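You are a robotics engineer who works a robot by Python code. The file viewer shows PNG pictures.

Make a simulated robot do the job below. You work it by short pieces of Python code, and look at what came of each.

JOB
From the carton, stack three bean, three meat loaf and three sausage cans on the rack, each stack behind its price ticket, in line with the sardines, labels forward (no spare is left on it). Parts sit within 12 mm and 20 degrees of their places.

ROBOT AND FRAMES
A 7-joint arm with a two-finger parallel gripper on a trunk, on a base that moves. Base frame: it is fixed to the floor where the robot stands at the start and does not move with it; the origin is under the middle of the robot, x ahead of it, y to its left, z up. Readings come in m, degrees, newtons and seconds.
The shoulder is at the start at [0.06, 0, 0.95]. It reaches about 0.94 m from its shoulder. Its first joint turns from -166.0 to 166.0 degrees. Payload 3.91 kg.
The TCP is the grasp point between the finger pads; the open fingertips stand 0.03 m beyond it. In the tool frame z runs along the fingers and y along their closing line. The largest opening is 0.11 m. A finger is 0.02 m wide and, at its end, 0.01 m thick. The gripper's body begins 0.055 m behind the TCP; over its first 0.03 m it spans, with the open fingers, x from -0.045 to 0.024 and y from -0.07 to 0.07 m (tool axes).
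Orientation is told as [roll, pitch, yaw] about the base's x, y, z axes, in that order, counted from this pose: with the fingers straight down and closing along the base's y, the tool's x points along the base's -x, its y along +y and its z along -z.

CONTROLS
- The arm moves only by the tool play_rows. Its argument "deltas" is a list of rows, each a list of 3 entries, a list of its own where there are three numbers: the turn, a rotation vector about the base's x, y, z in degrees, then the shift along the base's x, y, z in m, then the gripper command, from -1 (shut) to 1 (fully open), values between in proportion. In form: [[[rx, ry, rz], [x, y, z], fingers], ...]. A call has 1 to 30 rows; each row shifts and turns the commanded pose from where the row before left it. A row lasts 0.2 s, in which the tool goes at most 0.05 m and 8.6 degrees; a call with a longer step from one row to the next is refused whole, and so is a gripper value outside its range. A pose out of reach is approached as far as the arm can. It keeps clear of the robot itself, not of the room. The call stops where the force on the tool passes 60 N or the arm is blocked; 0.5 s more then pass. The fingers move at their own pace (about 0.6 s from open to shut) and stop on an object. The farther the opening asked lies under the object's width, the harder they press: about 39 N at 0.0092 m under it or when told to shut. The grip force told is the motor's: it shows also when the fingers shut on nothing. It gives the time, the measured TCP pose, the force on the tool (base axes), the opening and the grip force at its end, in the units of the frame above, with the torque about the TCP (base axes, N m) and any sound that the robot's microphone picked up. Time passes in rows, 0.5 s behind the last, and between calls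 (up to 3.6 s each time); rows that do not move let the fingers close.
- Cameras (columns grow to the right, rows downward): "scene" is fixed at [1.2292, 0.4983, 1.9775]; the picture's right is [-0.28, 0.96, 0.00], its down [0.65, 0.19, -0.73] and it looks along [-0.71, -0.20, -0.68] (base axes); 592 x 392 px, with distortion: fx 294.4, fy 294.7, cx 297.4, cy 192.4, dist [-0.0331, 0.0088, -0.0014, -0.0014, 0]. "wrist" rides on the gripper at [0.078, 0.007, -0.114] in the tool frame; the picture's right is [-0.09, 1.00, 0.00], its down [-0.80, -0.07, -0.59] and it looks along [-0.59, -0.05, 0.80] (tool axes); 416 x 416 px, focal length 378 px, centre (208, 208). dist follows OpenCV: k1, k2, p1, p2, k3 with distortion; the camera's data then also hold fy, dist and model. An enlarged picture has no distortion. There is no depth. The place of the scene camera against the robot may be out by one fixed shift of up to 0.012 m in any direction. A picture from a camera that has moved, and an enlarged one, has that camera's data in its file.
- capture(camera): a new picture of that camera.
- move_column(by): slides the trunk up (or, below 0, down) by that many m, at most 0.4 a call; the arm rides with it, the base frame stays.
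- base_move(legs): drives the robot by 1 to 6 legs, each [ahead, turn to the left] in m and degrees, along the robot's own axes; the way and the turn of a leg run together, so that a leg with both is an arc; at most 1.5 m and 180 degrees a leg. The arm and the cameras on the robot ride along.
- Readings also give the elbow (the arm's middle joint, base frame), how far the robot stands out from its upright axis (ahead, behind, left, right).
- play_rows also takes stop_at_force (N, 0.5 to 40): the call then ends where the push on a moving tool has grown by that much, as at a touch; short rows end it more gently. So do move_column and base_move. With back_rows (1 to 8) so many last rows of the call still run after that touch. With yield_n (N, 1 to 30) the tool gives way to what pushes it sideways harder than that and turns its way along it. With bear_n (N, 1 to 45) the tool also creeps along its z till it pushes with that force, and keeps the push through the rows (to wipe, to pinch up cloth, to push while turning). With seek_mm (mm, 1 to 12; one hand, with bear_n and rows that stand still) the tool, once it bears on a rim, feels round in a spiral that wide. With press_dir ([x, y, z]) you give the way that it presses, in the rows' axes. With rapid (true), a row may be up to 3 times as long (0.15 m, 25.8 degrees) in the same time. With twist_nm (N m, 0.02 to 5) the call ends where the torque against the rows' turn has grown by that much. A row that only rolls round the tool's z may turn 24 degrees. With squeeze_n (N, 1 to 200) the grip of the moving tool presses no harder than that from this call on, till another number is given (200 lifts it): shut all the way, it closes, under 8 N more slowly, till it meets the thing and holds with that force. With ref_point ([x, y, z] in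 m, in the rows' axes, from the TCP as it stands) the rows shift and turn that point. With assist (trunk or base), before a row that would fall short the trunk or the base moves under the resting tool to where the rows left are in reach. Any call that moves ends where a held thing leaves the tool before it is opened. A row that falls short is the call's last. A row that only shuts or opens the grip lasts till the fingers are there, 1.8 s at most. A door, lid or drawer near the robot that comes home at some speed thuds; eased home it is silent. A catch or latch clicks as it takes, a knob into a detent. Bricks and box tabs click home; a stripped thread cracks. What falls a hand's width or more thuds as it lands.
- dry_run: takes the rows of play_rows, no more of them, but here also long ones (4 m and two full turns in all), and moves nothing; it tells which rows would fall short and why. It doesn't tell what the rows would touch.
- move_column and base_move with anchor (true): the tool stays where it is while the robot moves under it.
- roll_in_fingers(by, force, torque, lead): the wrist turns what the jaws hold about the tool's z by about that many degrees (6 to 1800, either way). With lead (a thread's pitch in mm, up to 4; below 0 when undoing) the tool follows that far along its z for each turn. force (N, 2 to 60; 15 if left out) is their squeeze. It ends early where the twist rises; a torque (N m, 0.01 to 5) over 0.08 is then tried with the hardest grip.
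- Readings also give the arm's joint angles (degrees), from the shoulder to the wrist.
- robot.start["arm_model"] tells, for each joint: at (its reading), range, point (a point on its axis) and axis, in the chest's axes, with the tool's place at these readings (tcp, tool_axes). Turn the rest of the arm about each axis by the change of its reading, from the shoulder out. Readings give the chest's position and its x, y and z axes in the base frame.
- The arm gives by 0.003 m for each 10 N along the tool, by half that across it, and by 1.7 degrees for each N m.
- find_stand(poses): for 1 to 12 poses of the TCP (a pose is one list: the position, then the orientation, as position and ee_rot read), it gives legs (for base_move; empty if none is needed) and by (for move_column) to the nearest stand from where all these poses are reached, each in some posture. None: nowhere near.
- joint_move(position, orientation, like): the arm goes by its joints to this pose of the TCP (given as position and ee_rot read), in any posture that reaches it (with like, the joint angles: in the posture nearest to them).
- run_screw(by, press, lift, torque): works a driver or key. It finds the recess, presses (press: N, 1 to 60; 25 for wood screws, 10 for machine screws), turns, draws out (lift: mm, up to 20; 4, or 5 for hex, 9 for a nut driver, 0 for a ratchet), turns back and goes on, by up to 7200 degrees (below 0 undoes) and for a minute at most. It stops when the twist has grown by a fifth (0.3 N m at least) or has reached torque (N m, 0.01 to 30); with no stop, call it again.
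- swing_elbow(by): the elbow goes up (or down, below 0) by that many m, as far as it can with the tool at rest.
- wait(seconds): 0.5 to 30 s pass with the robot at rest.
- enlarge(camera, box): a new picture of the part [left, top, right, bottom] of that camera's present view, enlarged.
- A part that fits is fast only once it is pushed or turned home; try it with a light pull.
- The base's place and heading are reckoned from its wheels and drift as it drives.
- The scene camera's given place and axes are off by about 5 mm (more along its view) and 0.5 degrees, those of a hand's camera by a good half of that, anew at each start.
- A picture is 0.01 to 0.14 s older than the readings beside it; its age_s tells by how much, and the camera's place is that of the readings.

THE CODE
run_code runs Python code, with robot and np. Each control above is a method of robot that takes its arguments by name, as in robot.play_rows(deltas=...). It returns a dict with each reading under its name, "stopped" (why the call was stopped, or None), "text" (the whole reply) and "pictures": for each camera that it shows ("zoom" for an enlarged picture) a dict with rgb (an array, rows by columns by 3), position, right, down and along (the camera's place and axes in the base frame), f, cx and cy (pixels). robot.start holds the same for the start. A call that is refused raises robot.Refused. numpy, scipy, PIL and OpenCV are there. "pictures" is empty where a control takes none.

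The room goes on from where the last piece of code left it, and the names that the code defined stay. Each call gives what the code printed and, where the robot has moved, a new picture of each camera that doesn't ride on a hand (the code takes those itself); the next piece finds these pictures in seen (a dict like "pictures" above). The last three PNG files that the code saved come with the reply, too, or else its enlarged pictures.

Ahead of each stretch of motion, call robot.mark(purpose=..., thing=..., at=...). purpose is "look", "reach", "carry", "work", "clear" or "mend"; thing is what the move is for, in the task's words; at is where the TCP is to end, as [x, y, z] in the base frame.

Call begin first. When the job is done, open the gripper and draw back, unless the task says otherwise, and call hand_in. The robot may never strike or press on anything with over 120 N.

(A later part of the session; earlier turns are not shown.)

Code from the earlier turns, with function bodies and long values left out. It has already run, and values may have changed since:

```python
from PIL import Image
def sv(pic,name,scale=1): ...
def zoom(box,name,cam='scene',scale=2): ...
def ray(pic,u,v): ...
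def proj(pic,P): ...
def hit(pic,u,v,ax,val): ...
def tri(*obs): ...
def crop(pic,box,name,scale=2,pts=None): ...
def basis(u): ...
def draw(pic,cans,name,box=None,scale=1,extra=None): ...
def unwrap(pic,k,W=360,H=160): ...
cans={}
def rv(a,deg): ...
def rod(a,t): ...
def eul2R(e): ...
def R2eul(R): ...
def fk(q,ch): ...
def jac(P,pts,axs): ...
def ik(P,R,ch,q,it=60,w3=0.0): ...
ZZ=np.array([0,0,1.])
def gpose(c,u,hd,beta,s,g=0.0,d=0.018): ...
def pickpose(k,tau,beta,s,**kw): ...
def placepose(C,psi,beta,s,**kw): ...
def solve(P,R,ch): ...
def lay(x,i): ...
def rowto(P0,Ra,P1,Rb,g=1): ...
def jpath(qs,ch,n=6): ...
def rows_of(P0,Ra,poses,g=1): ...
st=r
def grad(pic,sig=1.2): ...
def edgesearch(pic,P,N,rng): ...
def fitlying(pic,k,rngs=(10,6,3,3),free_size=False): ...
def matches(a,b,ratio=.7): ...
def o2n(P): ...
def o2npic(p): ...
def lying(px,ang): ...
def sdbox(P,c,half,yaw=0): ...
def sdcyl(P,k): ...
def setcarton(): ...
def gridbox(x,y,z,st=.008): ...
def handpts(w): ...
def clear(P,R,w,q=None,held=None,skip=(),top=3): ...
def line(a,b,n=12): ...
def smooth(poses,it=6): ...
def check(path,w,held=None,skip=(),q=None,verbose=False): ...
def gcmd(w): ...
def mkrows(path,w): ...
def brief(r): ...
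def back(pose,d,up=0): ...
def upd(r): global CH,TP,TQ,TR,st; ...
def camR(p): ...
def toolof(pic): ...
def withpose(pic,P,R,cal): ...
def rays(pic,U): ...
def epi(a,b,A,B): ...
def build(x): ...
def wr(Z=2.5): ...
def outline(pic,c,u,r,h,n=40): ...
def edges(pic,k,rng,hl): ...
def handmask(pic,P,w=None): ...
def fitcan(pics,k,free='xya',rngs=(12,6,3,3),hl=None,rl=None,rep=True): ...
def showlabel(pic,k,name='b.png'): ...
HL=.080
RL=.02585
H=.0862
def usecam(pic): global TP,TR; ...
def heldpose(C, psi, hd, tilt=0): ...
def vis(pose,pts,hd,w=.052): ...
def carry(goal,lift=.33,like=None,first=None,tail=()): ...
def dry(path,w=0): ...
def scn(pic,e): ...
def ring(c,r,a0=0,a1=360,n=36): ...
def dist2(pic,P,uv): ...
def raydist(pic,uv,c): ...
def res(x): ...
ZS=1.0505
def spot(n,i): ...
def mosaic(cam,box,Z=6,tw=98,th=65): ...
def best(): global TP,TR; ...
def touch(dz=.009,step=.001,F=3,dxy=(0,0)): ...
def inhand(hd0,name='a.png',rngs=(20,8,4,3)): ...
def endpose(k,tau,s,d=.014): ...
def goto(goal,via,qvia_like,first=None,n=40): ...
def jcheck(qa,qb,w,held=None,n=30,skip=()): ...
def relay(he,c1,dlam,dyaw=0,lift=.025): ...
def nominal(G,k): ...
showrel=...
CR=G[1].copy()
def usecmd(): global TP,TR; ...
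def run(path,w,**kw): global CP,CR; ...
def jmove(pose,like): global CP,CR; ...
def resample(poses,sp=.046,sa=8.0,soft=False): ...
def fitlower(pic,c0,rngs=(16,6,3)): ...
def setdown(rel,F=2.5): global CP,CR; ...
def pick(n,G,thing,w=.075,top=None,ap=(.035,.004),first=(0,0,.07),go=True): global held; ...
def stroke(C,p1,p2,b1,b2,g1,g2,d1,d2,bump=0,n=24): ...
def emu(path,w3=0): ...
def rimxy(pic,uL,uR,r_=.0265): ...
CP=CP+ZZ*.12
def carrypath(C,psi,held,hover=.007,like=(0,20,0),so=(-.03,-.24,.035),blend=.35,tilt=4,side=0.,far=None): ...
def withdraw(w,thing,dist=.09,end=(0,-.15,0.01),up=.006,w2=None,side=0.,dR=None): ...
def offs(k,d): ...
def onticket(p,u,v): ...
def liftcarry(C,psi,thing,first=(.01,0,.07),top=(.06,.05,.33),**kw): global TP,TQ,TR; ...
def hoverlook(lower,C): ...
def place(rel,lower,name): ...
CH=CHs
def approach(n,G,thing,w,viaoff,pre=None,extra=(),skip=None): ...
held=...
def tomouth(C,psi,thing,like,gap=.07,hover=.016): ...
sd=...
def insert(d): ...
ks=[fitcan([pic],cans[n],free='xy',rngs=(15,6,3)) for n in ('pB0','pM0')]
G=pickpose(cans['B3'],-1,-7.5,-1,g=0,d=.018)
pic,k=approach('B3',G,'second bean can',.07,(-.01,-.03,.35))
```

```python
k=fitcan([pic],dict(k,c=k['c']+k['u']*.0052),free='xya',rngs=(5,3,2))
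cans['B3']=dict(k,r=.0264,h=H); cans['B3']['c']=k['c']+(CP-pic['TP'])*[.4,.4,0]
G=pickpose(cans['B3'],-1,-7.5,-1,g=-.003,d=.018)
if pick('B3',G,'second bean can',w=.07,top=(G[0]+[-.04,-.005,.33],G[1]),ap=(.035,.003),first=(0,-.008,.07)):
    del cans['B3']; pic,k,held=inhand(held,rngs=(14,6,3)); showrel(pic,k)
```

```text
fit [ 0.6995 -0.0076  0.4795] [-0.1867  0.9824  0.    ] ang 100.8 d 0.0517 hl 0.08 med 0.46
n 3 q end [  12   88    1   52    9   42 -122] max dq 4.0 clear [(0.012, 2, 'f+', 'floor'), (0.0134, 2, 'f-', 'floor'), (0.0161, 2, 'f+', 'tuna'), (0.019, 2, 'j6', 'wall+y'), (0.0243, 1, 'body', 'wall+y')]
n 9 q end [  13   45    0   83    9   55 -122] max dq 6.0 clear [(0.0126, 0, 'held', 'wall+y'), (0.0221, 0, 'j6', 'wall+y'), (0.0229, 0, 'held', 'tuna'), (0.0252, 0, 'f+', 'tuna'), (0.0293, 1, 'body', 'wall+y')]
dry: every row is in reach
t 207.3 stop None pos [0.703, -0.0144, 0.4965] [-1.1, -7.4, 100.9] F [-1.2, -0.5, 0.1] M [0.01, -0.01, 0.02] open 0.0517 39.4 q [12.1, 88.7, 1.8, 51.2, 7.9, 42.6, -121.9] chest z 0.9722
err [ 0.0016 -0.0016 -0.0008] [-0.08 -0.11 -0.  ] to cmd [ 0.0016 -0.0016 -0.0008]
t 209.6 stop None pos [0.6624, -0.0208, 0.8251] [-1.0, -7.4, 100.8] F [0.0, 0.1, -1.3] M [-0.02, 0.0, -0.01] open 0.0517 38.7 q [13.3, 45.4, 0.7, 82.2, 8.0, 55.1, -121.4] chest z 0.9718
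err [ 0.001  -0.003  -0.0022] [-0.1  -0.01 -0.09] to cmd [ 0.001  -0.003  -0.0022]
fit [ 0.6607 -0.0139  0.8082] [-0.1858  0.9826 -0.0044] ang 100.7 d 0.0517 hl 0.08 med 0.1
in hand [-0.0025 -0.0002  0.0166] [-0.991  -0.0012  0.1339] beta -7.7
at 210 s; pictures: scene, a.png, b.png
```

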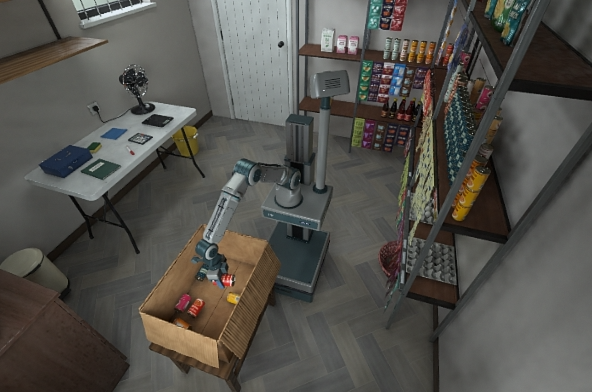

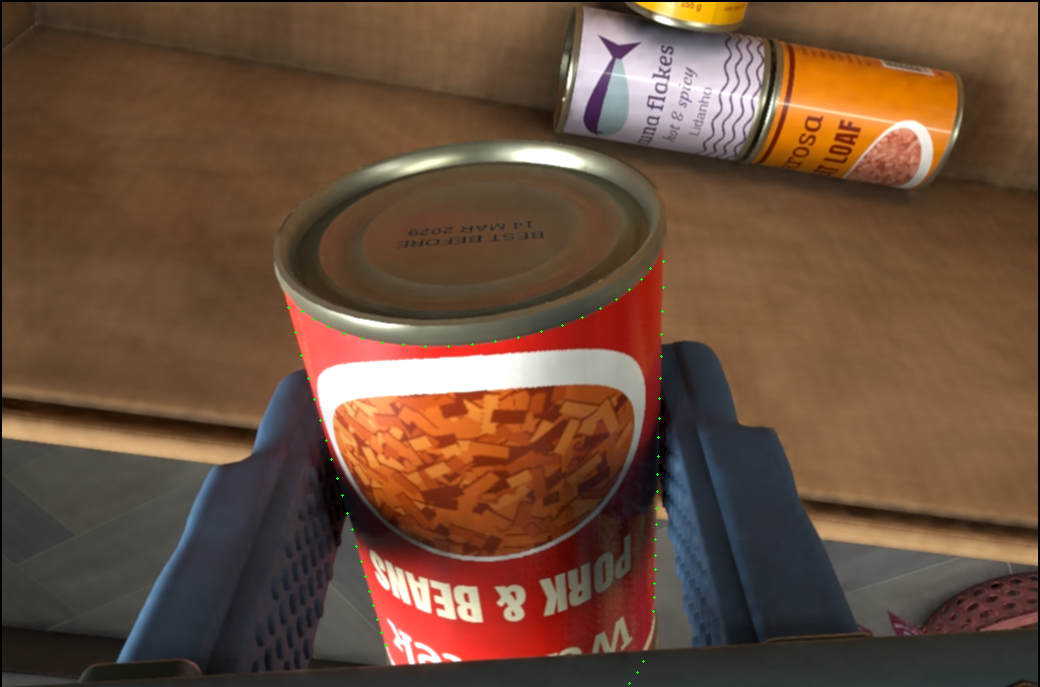

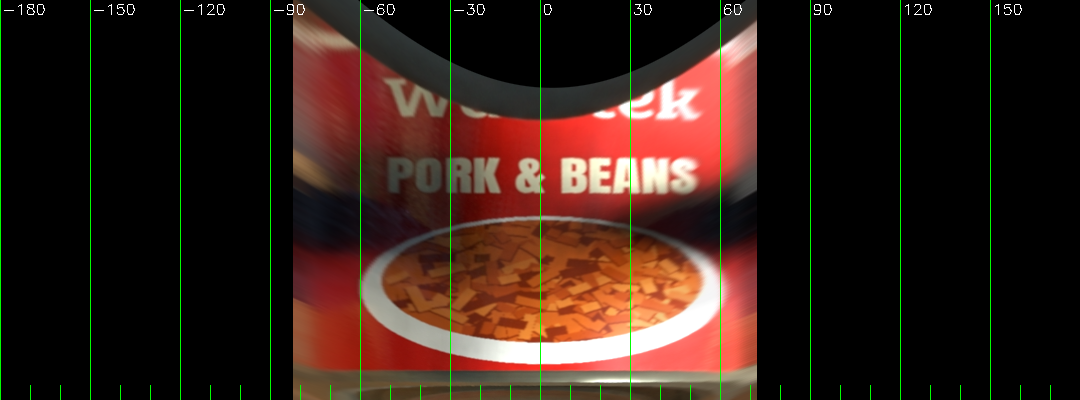

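```python
C=cans['pB0']['c']+ZZ*(H+.0003)+[-.0005,0,0]
if tomouth(C,3,'second bean can',(90,20,-90)):
    pic,k,hd=inhand(held,rngs=(10,5,3)); km=fitcan([pic],cans['pM1'],free='xyz',rngs=(15,6,3)); cl=fitlower(pic,cans['pB0']['c'],rngs=(8,4,3))
    draw(pic,[k,km,dict(c=cl,u=ZZ,r=RL,h=HL),dict(sd,c=sd['c']+ZZ*H)],'a.png'); print('cam-cmd',pic['TP']-CP,'to go',cl+ZZ*H-k['c'],'by cmd',C-(CP+CR@held['c']))
```

```text
n 27 q end [-88  27   8  91   6 -36  -9] max dq 9.0 clear [(0.0237, 26, 'held', 'pB0'), (0.0396, 26, 'f+', 'sd0'), (0.0414, 26, 'f-', 'pM1'), (0.0461, 26, 'f-', 'pM2'), (0.0542, 0, 'held', 'wall+y')]
dry: every row is in reach
t 215.5 stop None pos [0.1012, 0.8546, 1.1917] [-179.8, -82.4, -93.0] F [-0.2, -0.6, -0.7] M [0.0, -0.01, 0.02] open 0.0517 39.4 q [-65.3, 31.9, 39.5, 90.8, 11.0, -37.6, -29.7] chest z 0.9722
err [0.0014 0.0004 0.0003] [-0.09  0.05  0.21] to cmd [0.0014 0.0004 0.0003]
fit [0.1002 0.8724 1.1985] [-0.0002  0.0047  1.    ] ang 93.0 d 0.0517 hl 0.08 med 0.02
in hand [-0.0027 -0.0003  0.0171] [-0.9907 -0.0007  0.1357] beta -7.8
fit [0.1741 0.9404 1.1821] [0. 0. 1.] ang 0.0 d 0.0517 hl 0.08 med 0.04
code43:7: RuntimeWarning: Mean of empty slice.
  print('lower',x,'n',(w[:20]>.3).sum(),(w[20:40]>.3).sum(),'res',np.abs(s.fun[w>.3]).mean().round(2)); return x
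numpy/_core/_methods.py:144: RuntimeWarning: invalid value encountered in scalar divide
  ret = ret.dtype.type(ret / rcount)
lower [0.105  0.9402 1.0936] n 0 0 res nan
cam-cmd [-0.0007  0.0017  0.0022] to go [ 0.0049  0.0677 -0.0187] by cmd [ 0.0037  0.0699 -0.016 ]
at 216 s; pictures: scene, a.png
```

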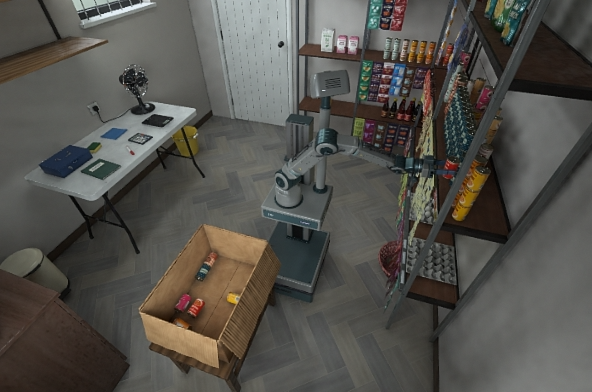

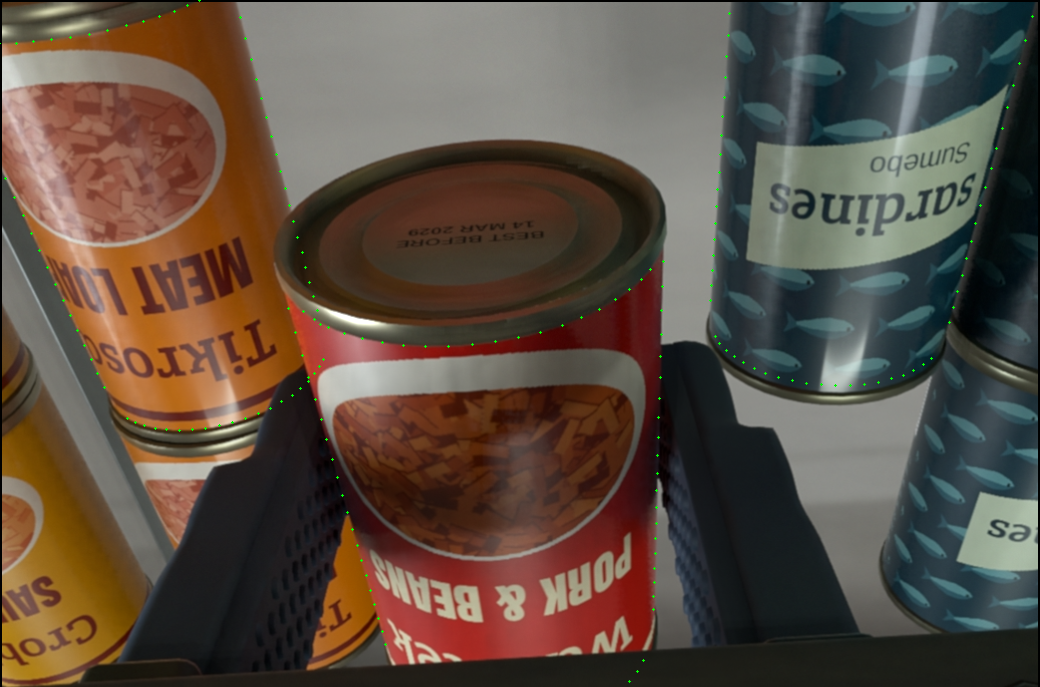

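```python
insert([.0036,.0693,-.009]); pic,k,rel=hoverlook('pB0',C); print(clear(TP,TR,.06,top=3))
```

```text
n 6 q end [-84  39  15  74   8 -30 -17] max dq 5.0 clear [(0.0071, 5, 'f-', 'pM1'), (0.0073, 5, 'held', 'pB0'), (0.0075, 5, 'f+', 'sd0'), (0.0183, 5, 'held', 'pM1'), (0.0226, 2, 'held', 'pM2')]
t 217.3 stop None pos [0.1047, 0.9248, 1.1827] [-179.5, -82.4, -93.3] F [0.6, 0.1, -2.5] M [-0.07, -0.03, -0.02] open 0.0517 38.9 q [-71.7, 42.6, 36.3, 73.3, 11.3, -31.3, -34.6] chest z 0.9722
err [0.0013 0.0013 0.0003] [-0.1   0.01  0.21] to cmd [0.0013 0.0013 0.0003]
fit [0.1049 0.943  1.1894] [-0.001  -0.0007  1.    ] ang -144.4 d 0.0517 hl 0.08 med 0.04
in hand [-0.0031 -0.0002  0.0173] [-0.9913 -0.0003  0.1313] beta -7.5
lower [0.1048 0.9415 1.0954] n 20 20 res 0.53
cam-read [-0.0008  0.0015  0.0014] fk-read [-0.0005  0.     -0.0003] rot [-0.01 -0.   -0.02]
rel [0.0001 0.0016 0.0078] over [0.0007 0.0015 0.0079] to cmd [0.0008 0.0021 0.001 ] axis [-0.001 -0.001  1.   ]
[(0.0019, 'f-', 'pM1'), (0.0037, 'f+', 'sd0'), (0.0256, 'cam', 'shelf')]
at 217 s; pictures: scene, a.png
```

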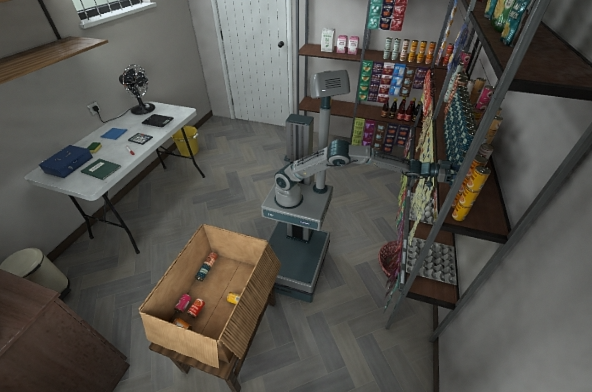

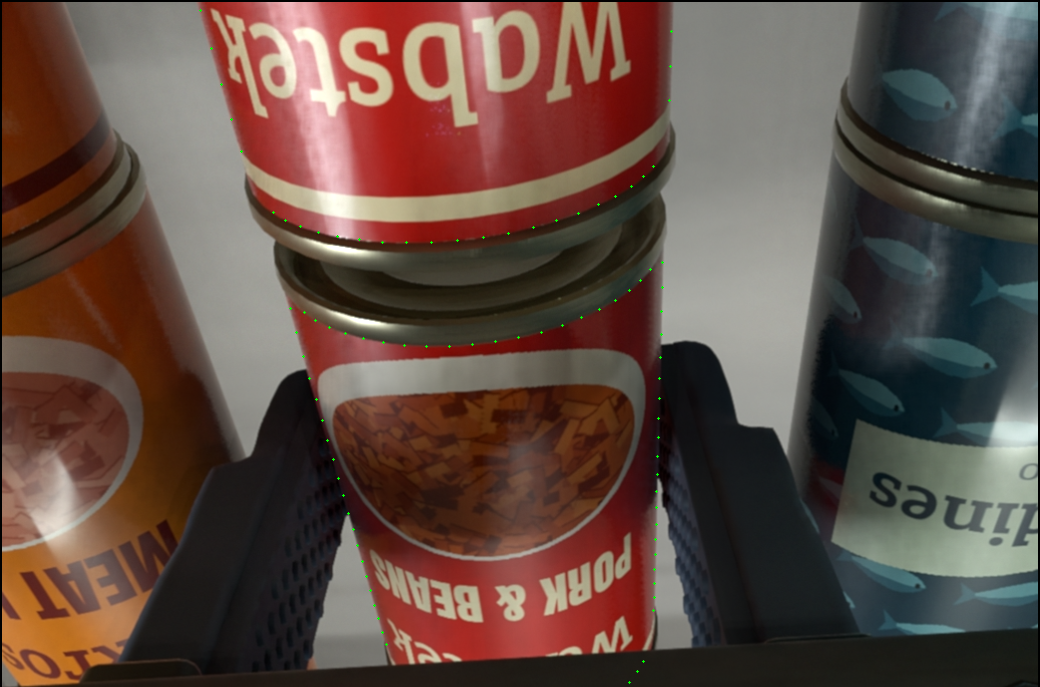

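```python
print(place(np.array([.0008/.6,.0014/.6,rel[2]]),'pB0','pB1'),clear(TP,TR,.059,top=4))
```

```text
t 219.3 stop stopped in row 8: the force on the tool changed by as much as was asked; the commanded pose now lies on the row's line, as far along as the tool got pos [0.1029, 0.9232, 1.1747] [-179.7, -82.5, -93.1] F [-0.7, -0.3, -1.8] M [-0.06, 0.04, -0.05] open 0.0517 39.2 q [-71.6, 42.7, 36.4, 74.5, 10.8, -32.5, -34.1] chest z 0.9722
cam-read [-0.0017  0.0008  0.001 ] fk-read [-0.0007 -0.0003  0.0004] rot [ 0.06  0.   -0.04]
fit [0.1022 0.9408 1.1811] [-0.0007 -0.0008  1.    ] ang -131.7 d 0.0517 hl 0.08 med 0.04
in hand [-0.0031 -0.0002  0.0173] [-0.9914  0.0001  0.1308] beta -7.5
lower [0.1044 0.9412 1.0949] n 20 20 res 0.54
rel [-0.0021 -0.0004  0.    ]
True [(0.0027, 'f+', 'sd0'), (0.0028, 'f-', 'pB1'), (0.0034, 'f+', 'pB1'), (0.0052, 'f-', 'pM1')]
at 219 s; pictures: scene, a.png
```

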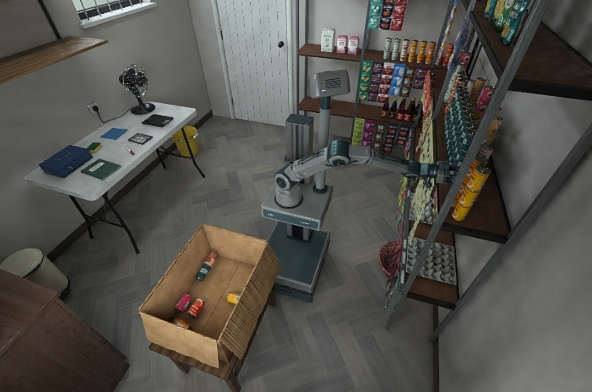

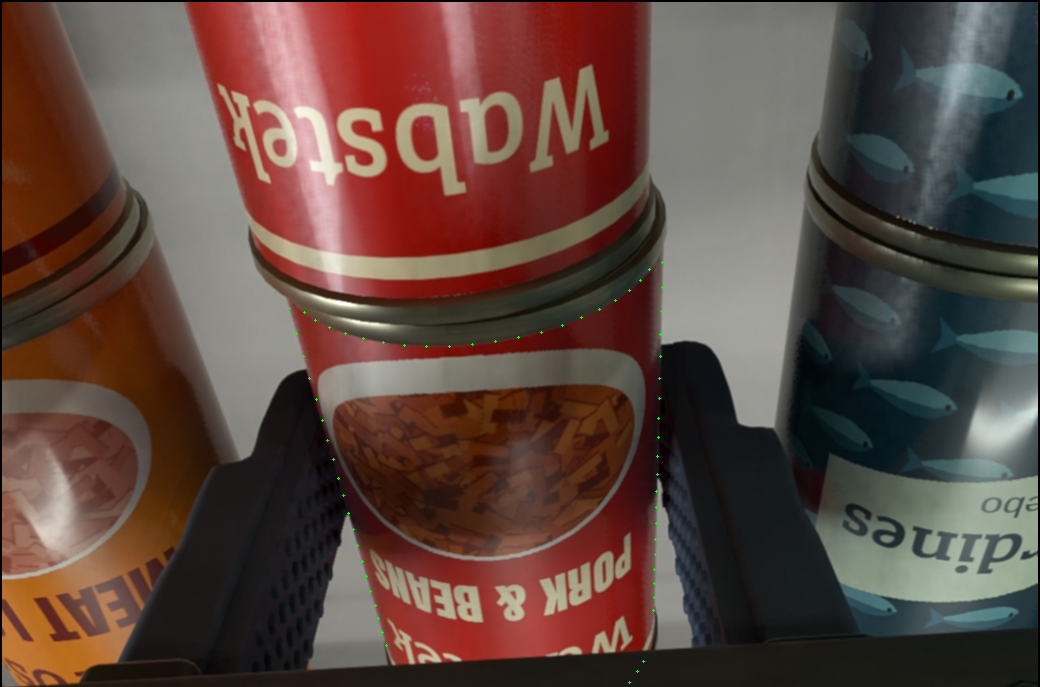

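```python
withdraw(.059,'second bean can',end=(0.02,-.14,0),up=.004,w2=.07,side=.0004)
pic=wr(4); sv(pic,'c.png',.6)
G=pickpose(cans['B1'],-7,-7,-1,g=.002,d=.018)
pic,k=approach('B1',G,'third bean can',.068,(-.02,.02,.35),extra=['pink'])
```

```text
n 10 q end [-82   6   9 123   0 -47  -1] max dq 8.0 clear [(0.003, 0, 'f+', 'pB1'), (0.0032, 0, 'f-', 'pB1'), (0.0052, 0, 'f+', 'sd0'), (0.0065, 0, 'f-', 'pM1'), (0.1476, 7, 'f+', 'sachets')]
t 222.2 stop None pos [0.12, 0.6927, 1.1787] [-179.4, -82.5, -93.2] F [-0.7, -0.1, -0.5] M [0.01, 0.02, 0.01] open 0.0696 0.0 q [-49.3, 8.4, 43.6, 123.3, 2.0, -47.2, -7.5] chest z 0.9722
err [ 0.0022 -0.0009 -0.0006] [-0.06 -0.04  0.23] to cmd [ 0.0022 -0.0009 -0.0006]
[ 24.  49.  -0.  70.  -6.  52. -15.]
[(0.1065, 0.17, 'f+', 'post'), (0.1134, 0.83, 'f+', 'wall+y'), (0.1162, 1.0, 'f-', 'wall-y'), (0.1198, 0.1, 'f-', 'post'), (0.1268, 0.17, 'f+', 'shelf')]
n 9 q end [ 25  95   0  37  -6  40 -14] max dq 18.0 clear [(0.0076, 8, 'f+', 'floor'), (0.0118, 8, 'f-', 'pink'), (0.0171, 8, 'f-', 'floor'), (0.0582, 8, 'body', 'pink'), (0.0673, 7, 'body', 'wall-y')]
t 226.0 stop None pos [0.6735, -0.2033, 0.8473] [-6.9, -6.9, -8.8] F [-0.1, -0.3, 0.1] M [-0.01, 0.02, 0.0] open 0.0696 0.1 q [24.8, 49.6, 0.6, 70.4, -6.1, 51.6, -14.9] chest z 0.9727
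err [0.0011 0.0004 0.0001]
dry: every row is in reach
t 228.2 stop None pos [0.6857, -0.2133, 0.5662] [-7.0, -6.8, -9.1] F [0.5, 0.4, -0.3] M [0.02, -0.03, -0.02] open 0.0678 0.1 q [24.2, 81.1, -0.7, 54.9, -6.4, 35.4, -13.0] chest z 0.9727
err [-0.0002  0.0013 -0.0001] [ 0.07  0.14 -0.08] to cmd [-0.0002  0.0013 -0.0001]
fit [ 0.6914 -0.2263  0.4795] [ 0.9853 -0.1709  0.    ] ang -9.8 d 0.0517 hl 0.08 med 0.46
fit [ 0.6871 -0.3069  0.48  ] [ 0.9976 -0.0698  0.    ] ang -4.0 d 0.0517 hl 0.08 med 0.7
cam-cmd [-0.0005  0.0026  0.0009]
at 228 s; pictures: scene, c.png, a.png, b.png
```

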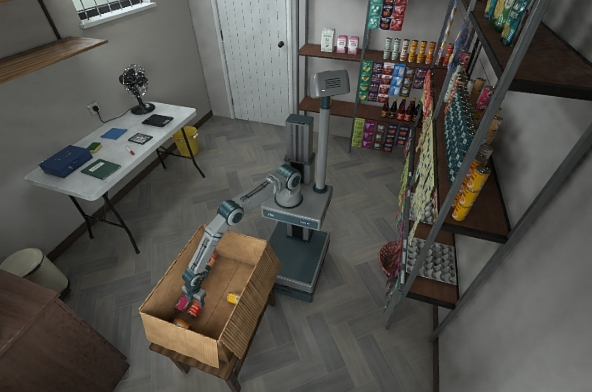

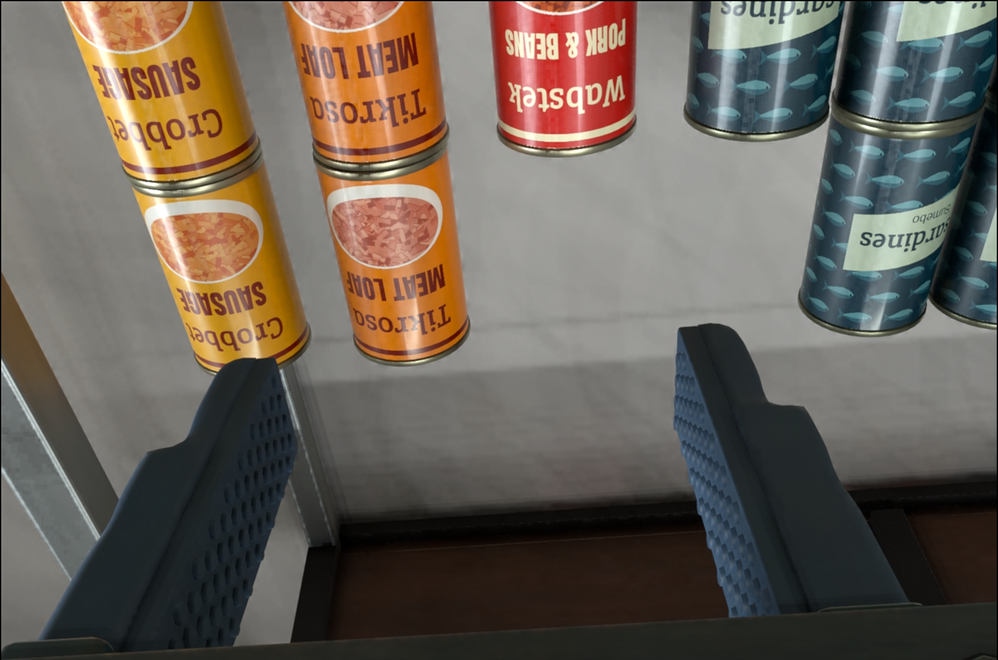

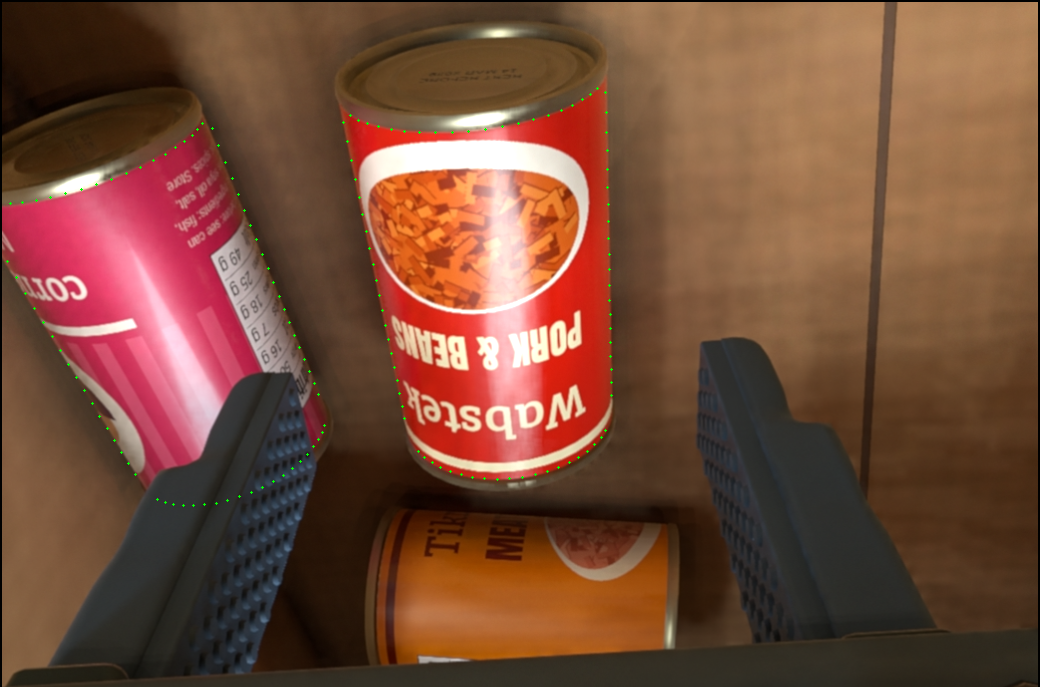

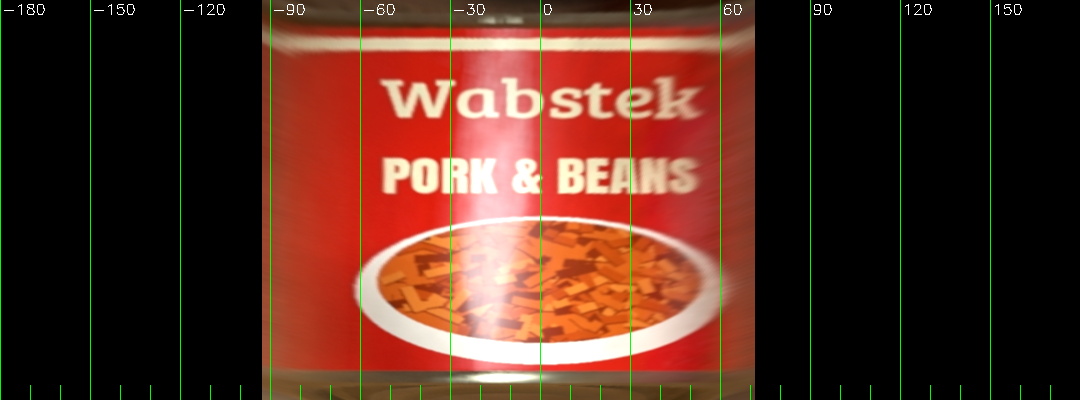

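```python
cans['B1']=dict(k,r=.0264,h=H); cans['B1']['c']=k['c']+(CP-pic['TP'])*[.4,.4,0]
G=pickpose(cans['B1'],-7,-7,-1,g=.002,d=.018)
if pick('B1',G,'third bean can',w=.068,top=(G[0]+[-.04,.10,.33],G[1]),ap=(.035,.003),first=(-.003,.008,.07)):
    del cans['B1']; pic,k,held=inhand(held,rngs=(14,6,3)); showrel(pic,k)
```

```text
n 3 q end [ 25  95   0  37  -6  40 -14] max dq 8.0 clear [(0.0076, 2, 'f+', 'floor'), (0.0102, 2, 'f-', 'pink'), (0.0171, 2, 'f-', 'floor'), (0.0571, 2, 'body', 'wall-y')]
n 9 q end [18 44 -1 86 -7 43 -7] max dq 10.0 clear [(0.026, 0, 'f-', 'pink'), (0.0335, 0, 'held', 'pink'), (0.0441, 0, 'held', 'M5'), (0.0605, 0, 'body', 'wall-y'), (0.0915, 2, 'f-', 'wall-y')]
dry: every row is in reach
t 230.1 stop None pos [0.6923, -0.2221, 0.4993] [-7.0, -6.8, -9.1] F [0.0, 0.2, 0.6] M [0.0, -0.03, -0.02] open 0.0519 39.3 q [25.0, 94.3, -0.3, 37.6, -6.3, 39.6, -14.1] chest z 0.9727
err [0.0006 0.0031 0.0021] [ 0.07  0.14 -0.11] to cmd [0.0006 0.0031 0.0021]
t 232.4 stop None pos [0.6525, -0.122, 0.8269] [-7.0, -6.8, -9.1] F [0.6, -0.7, -2.0] M [0.0, -0.01, -0.03] open 0.0519 39.1 q [16.9, 43.6, -2.0, 85.8, -5.8, 42.6, -7.9] chest z 0.9726
err [ 0.0008  0.0032 -0.0003] [ 0.07  0.14 -0.11] to cmd [ 0.0008  0.0032 -0.0003]
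fit [ 0.6521 -0.124   0.8075] [ 0.9853 -0.1709 -0.0045] ang -9.8 d 0.0517 hl 0.08 med 0.08
in hand [ 0.0028 -0.0002  0.0203] [-0.9922  0.0001  0.1243] beta -7.1
at 232 s; pictures: scene, a.png, b.png
```

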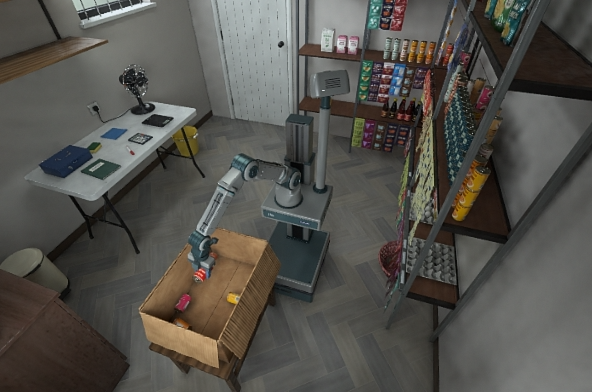

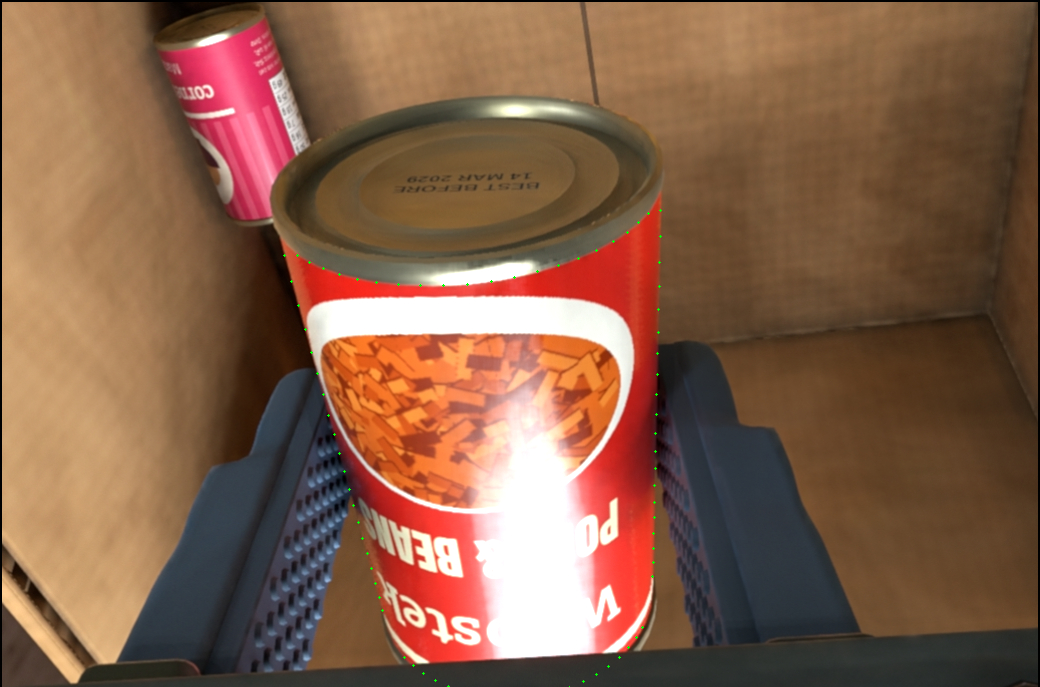

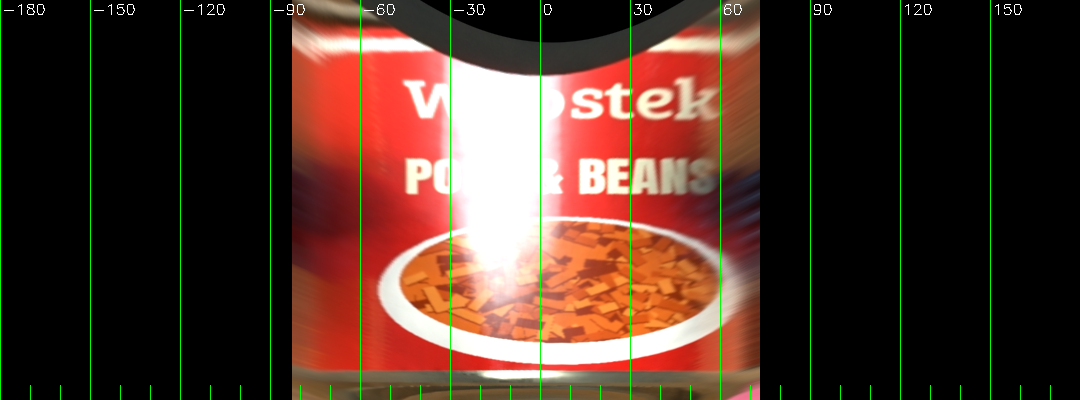

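```python
C=np.r_[(cans['pB1']['c'][:2]+cans['pB0']['c'][:2])/2,ZS+2.5*H+.0006]; print(C)
usecmd(); path,E=carrypath(C,9.4,held,like=(0,-30,0),side=-.005,so=(-.01,-.24,.03)); check(path,.052,held)
if dry(path):
    robot.mark(purpose='carry',thing='third bean can',at=heldpose(C,9.4,held)[0].tolist())
    run(path,0); pic,k,rel=hoverlook('pB1',C)
```

```text
[0.104  0.9399 1.2666]
15 [0.452 0.507 1.108] [-23  -1  27 121  91   1 -96] 0.0022 [(0.3129, 'f+', 'post'), (0.3138, 'held', 'post')]
21 [0.232 0.645 1.227] [ -11  -11   62  117  164   13 -157] 0.0031 [(0.1529, 'held', 'post'), (0.1802, 'f+', 'post')]
22 [0.192 0.659 1.247] [ -10  -13   65  115  164   15 -155] 0.0026 [(0.1602, 'held', 'post'), (0.1774, 'f-', 'post')]
n 32 q end [ 51 -63  87  63 140  22 -69] max dq 47.0 clear [(0.0073, 31, 'held', 'pB1'), (0.0116, 31, 'f-', 'pM2'), (0.0192, 31, 'held', 'sd0'), (0.022, 31, 'held', 'pM2'), (0.0981, 3, 'held', 'wall+y')]
dry: would fall short: row 26, 27, 28, 29, 30 (row 26: the arm would meet the robot's body; short by 0.044 m and 1.0 degrees; another posture of the arm reaches the last pose; with assist the robot looks for a place from which the rows are in reach)
at 232 s; pictures: scene
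```

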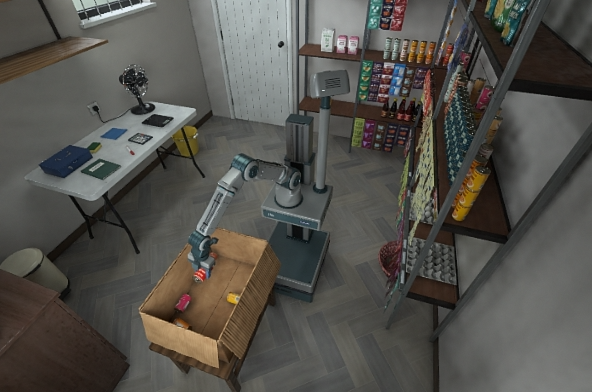

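```python
import io,contextlib
cand=[]
for like in [(0,-30,0),(-90,30,90),(90,30,-90)]:
    for blend,so,tilt in [(.35,(-.01,-.24,.03),4),(0,(-.01,-.22,.03),0),(.15,(0,-.20,.025),-4),(0,(-.01,-.20,.03),8)]:
        usecmd(); path,E=carrypath(C,9.4,held,like=like,side=-.005,so=so,blend=blend,tilt=tilt); print(like,blend,tilt,len(path),end=' '); emu(path); ok=dry(path); cand.append((like,blend,so,tilt,path,ok))
```

```text
(0, -30, 0) 0.35 4 32 emu end [ 67. -39. 147.  63.  19. -13.   0.] max dq 54.0 J5 -6.0 40.0
dry: would fall short: row 26, 27, 28, 29, 30 (row 26: the arm would meet the robot's body; short by 0.044 m and 1.0 degrees; another posture of the arm reaches the last pose; with assist the robot looks for a place from which the rows are in reach)
(0, -30, 0) 0 0 34 emu end [-106.   36.  -20.   63.   29.  -15.  -18.] max dq 11.0 J5 -15.0 31.0
dry: every row is in reach
(0, -30, 0) 0.15 -4 33 emu end [-100.   36.   -9.   63.   35.  -17.  -29.] max dq 11.0 J5 -13.0 36.0
dry: every row is in reach
(0, -30, 0) 0 8 34 emu end [-114.   39.  -36.   63.   16.  -13.    6.] max dq 13.0 J5 -15.0 22.0
dry: every row is in reach
(-90, 30, 90) 0.35 4 32 emu end [-103.   36.  -14.   63. -147.   16.  156.] max dq 11.0 J5 -151.0 -6.0
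dry: every row is in reach
(-90, 30, 90) 0 0 34 emu end [-110.   38.  -27.   63. -156.   14.  172.] max dq 14.0 J5 -158.0 -6.0
dry: every row is in reach
(-90, 30, 90) 0.15 -4 33 emu end [-100.   36.   -9.   63.   35.  -17.  -29.] max dq 11.0 J5 -13.0 36.0
dry: every row is in reach
(-90, 30, 90) 0 8 34 emu end [-128.   56.  -81.   63.  -35.  -18.   93.] max dq 11.0 J5 -74.0 -6.0
dry: every row is in reach
(90, 30, -90) 0.35 4 32 emu end [ 67. -39. 147.  63.  19. -13.   0.] max dq 54.0 J5 -6.0 40.0
dry: would fall short: row 26, 27, 28, 29, 30 (row 26: the arm would meet the robot's body; short by 0.044 m and 1.0 degrees; another posture of the arm reaches the last pose; with assist the robot looks for a place from which the rows are in reach)
(90, 30, -90) 0 0 34 emu end [-106.   36.  -20.   63.   29.  -15.  -18.] max dq 11.0 J5 -15.0 31.0
dry: every row is in reach
(90, 30, -90) 0.15 -4 33 emu end [-100.   36.   -9.   63.   35.  -17.  -29.] max dq 11.0 J5 -13.0 36.0
dry: every row is in reach
(90, 30, -90) 0 8 34 emu end [-114.   39.  -36.   63.   16.  -13.    6.] max dq 13.0 J5 -15.0 22.0
dry: every row is in reach
at 232 s; pictures: scene
```

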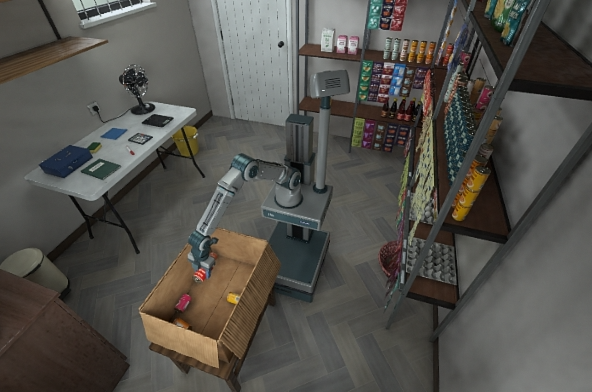

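```python
path=cand[2][4]; usecmd(); check(path,.052,held)
n1=len(path)-8; print(path[n1-1][0])
robot.mark(purpose='carry',thing='third bean can',at=heldpose(C,9.4,held)[0].tolist())
r=run(path[:n1],0); usecmd()
if not r['stopped'] and dry(path[n1:]):
    check(path[n1:],.052,held); run(path[n1:],0); pic,k,rel=hoverlook('pB1',C)
```

```text
n 33 q end [-95  35   0  63  37 -19 -37] max dq 11.0 clear [(0.0073, 32, 'held', 'pB1'), (0.0116, 32, 'f-', 'pM2'), (0.0192, 32, 'held', 'sd0'), (0.022, 32, 'held', 'pM2'), (0.0867, 3, 'held', 'wall+y')]
[0.1981 0.7172 1.2472]
t 237.9 stop None pos [0.2004, 0.7166, 1.2466] [-151.2, -86.9, -133.2] F [0.4, -0.2, -1.5] M [-0.06, 0.04, 0.05] open 0.0519 38.8 q [-85.3, 5.1, -0.8, 109.4, 12.7, -27.7, -12.9] chest z 0.9727
err [ 0.0023 -0.0006 -0.0006] [-0.15 -0.1   0.24] to cmd [ 0.0023 -0.0006 -0.0006]
dry: every row is in reach
n 8 q end [-96  35  -1  63  37 -19 -36] max dq 11.0 clear [(0.0073, 7, 'held', 'pB1'), (0.0116, 7, 'f-', 'pM2'), (0.0192, 7, 'held', 'sd0'), (0.022, 7, 'held', 'pM2'), (0.1157, 2, 'held', 'pM1')]
t 239.9 stop None pos [0.0984, 0.9208, 1.2744] [-178.8, -82.7, -100.4] F [0.1, 0.3, -1.7] M [-0.07, 0.0, 0.0] open 0.0519 39.3 q [-97.8, 35.3, -4.5, 62.9, 35.3, -18.3, -32.7] chest z 0.9721
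err [0.0004 0.0006 0.0005] [ 0.13 -0.18  0.19] to cmd [0.0004 0.0006 0.0005]
fit [0.1014 0.9433 1.2763] [-0.0052 -0.0102  0.9999] ang -117.0 d 0.0517 hl 0.08 med 0.02
in hand [ 0.0023 -0.0002  0.0209] [-0.9932 -0.0005  0.1162] beta -6.7
lower [0.1032 0.9421 1.1818] n 20 17 res 0.5
cam-read [-0.0006  0.0018  0.0016] fk-read [-0.0014 -0.0007  0.0005] rot [-0.01 -0.08 -0.02]
rel [-0.0016  0.0017  0.0084] over [-0.0028  0.0017  0.0085] to cmd [-0.0003  0.0013  0.0014] axis [-0.0043 -0.0106  0.9999]
at 240 s; pictures: scene, a.png
```

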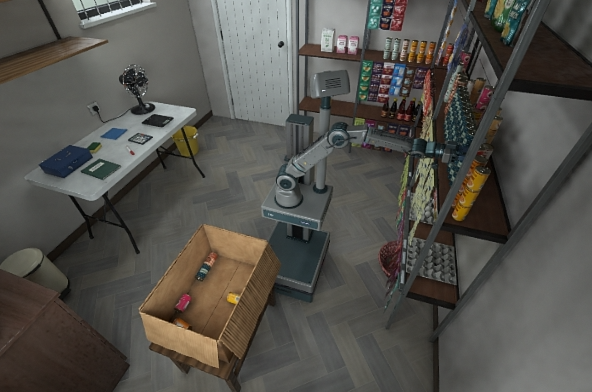

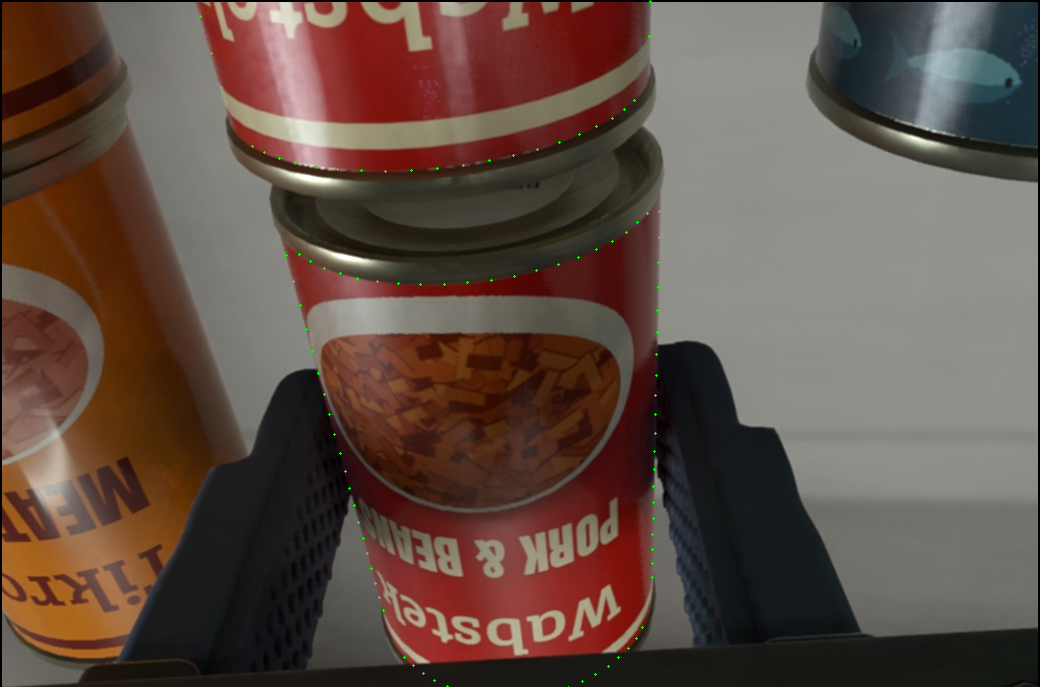

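```python
print(place(np.array([-.0023/.6,.0011/.6,rel[2]]),'pB1','pB2'),clear(TP,TR,.061,top=4))
```

```text
t 241.8 stop stopped in row 7: the force on the tool changed by as much as was asked; the commanded pose now lies on the row's line, as far along as the tool got pos [0.1008, 0.9193, 1.2667] [-178.8, -82.8, -100.6] F [-0.3, -1.1, -0.8] M [-0.08, 0.03, 0.0] open 0.0519 39.0 q [-97.0, 35.2, -3.3, 64.3, 33.3, -19.5, -31.3] chest z 0.9721
cam-read [-0.0005  0.0019  0.0026] fk-read [-0.002   0.0001  0.0001] rot [-0.03  0.02  0.07]
fit [0.1039 0.9419 1.2696] [-0.0029 -0.0084  1.    ] ang -108.9 d 0.0517 hl 0.08 med 0.03
in hand [ 0.0023 -0.0002  0.0209] [-0.9933 -0.0009  0.116 ] beta -6.7
lower [0.104  0.9418 1.1829] n 20 20 res 0.44
rel [0.0001 0.0005 0.0006]
True [(0.0038, 'f+', 'pB2'), (0.0044, 'f-', 'pB2'), (0.0052, 'f-', 'pM2'), (0.035, 'f+', 'sd0')]
at 242 s; pictures: scene, a.png
```

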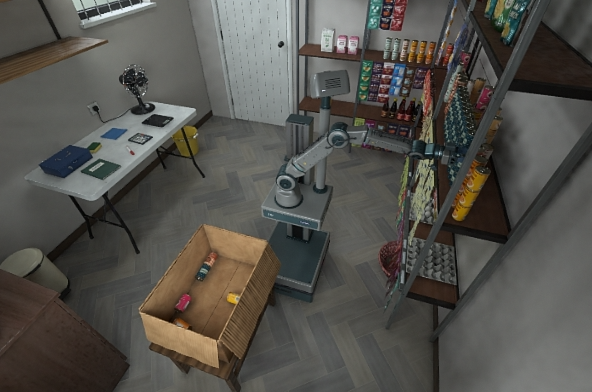

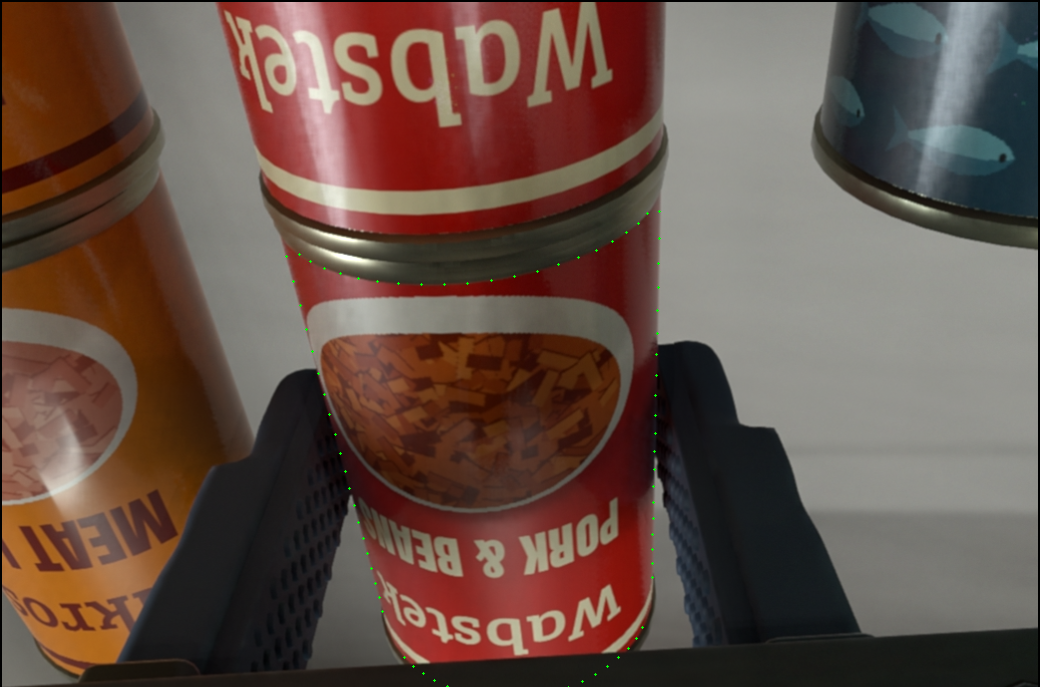

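```python
a=(TP,TR); h=TR[:,2]*[1,1,0];h/=np.linalg.norm(h)
slow=[(TP-h*s+ZZ*s*.04,TR) for s in (.005,.015,.031,.055)]; b=(TP-h*.10+ZZ*.004,TR)
c=placepose([.15,.63,1.19],2.4,30,-1,d=0)
path=slow+resample(smooth([slow[-1]]+line(slow[-1],b,3)+line(b,c,12),4),sp=.046); ww=[.061]*5+[.11]*(len(path)-5); check(path,ww); emu(path)
if dry(path,.11):
    robot.mark(purpose='clear',thing='third bean can',at=c[0].tolist()); run([a]+path,[.061]+ww)
    fin=wr(4); fin['w']=st['opening']; Image.fromarray(fin['rgb'][::-1,::-1].copy()).save('a.png')
    mE=mosaic('scene',[395,100,520,240]); sv(mE,'b.png',1.3); mC2=mosaic('scene',[130,215,290,385]); sv(mC2,'c.png')
```

```text
n 11 q end [-83  -7   0 113  24  15 -26] max dq 16.0 clear [(0.0038, 0, 'f+', 'pB2'), (0.0044, 0, 'f-', 'pB2'), (0.0054, 0, 'f-', 'pM2'), (0.0358, 0, 'f+', 'sd0'), (0.1006, 5, 'f+', 'pB1')]
emu end [-84.  -7.  -0. 113.  24.  15. -26.] max dq 15.0 J5 19.0 34.0
dry: every row is in reach
t 246.1 stop None pos [0.147, 0.6285, 1.1869] [0.3, -59.9, 87.3] F [1.4, -0.2, -0.5] M [0.0, -0.03, -0.03] open 0.11 0.0 q [-43.6, -8.9, 36.1, 113.8, 44.2, 18.0, -43.7] chest z 0.9718
err [-0.003  -0.0015 -0.0031] [-0.09  0.15 -0.04] to cmd [-0.003  -0.0015 -0.0031]
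at 246 s; pictures: scene, a.png, b.png, c.png
```

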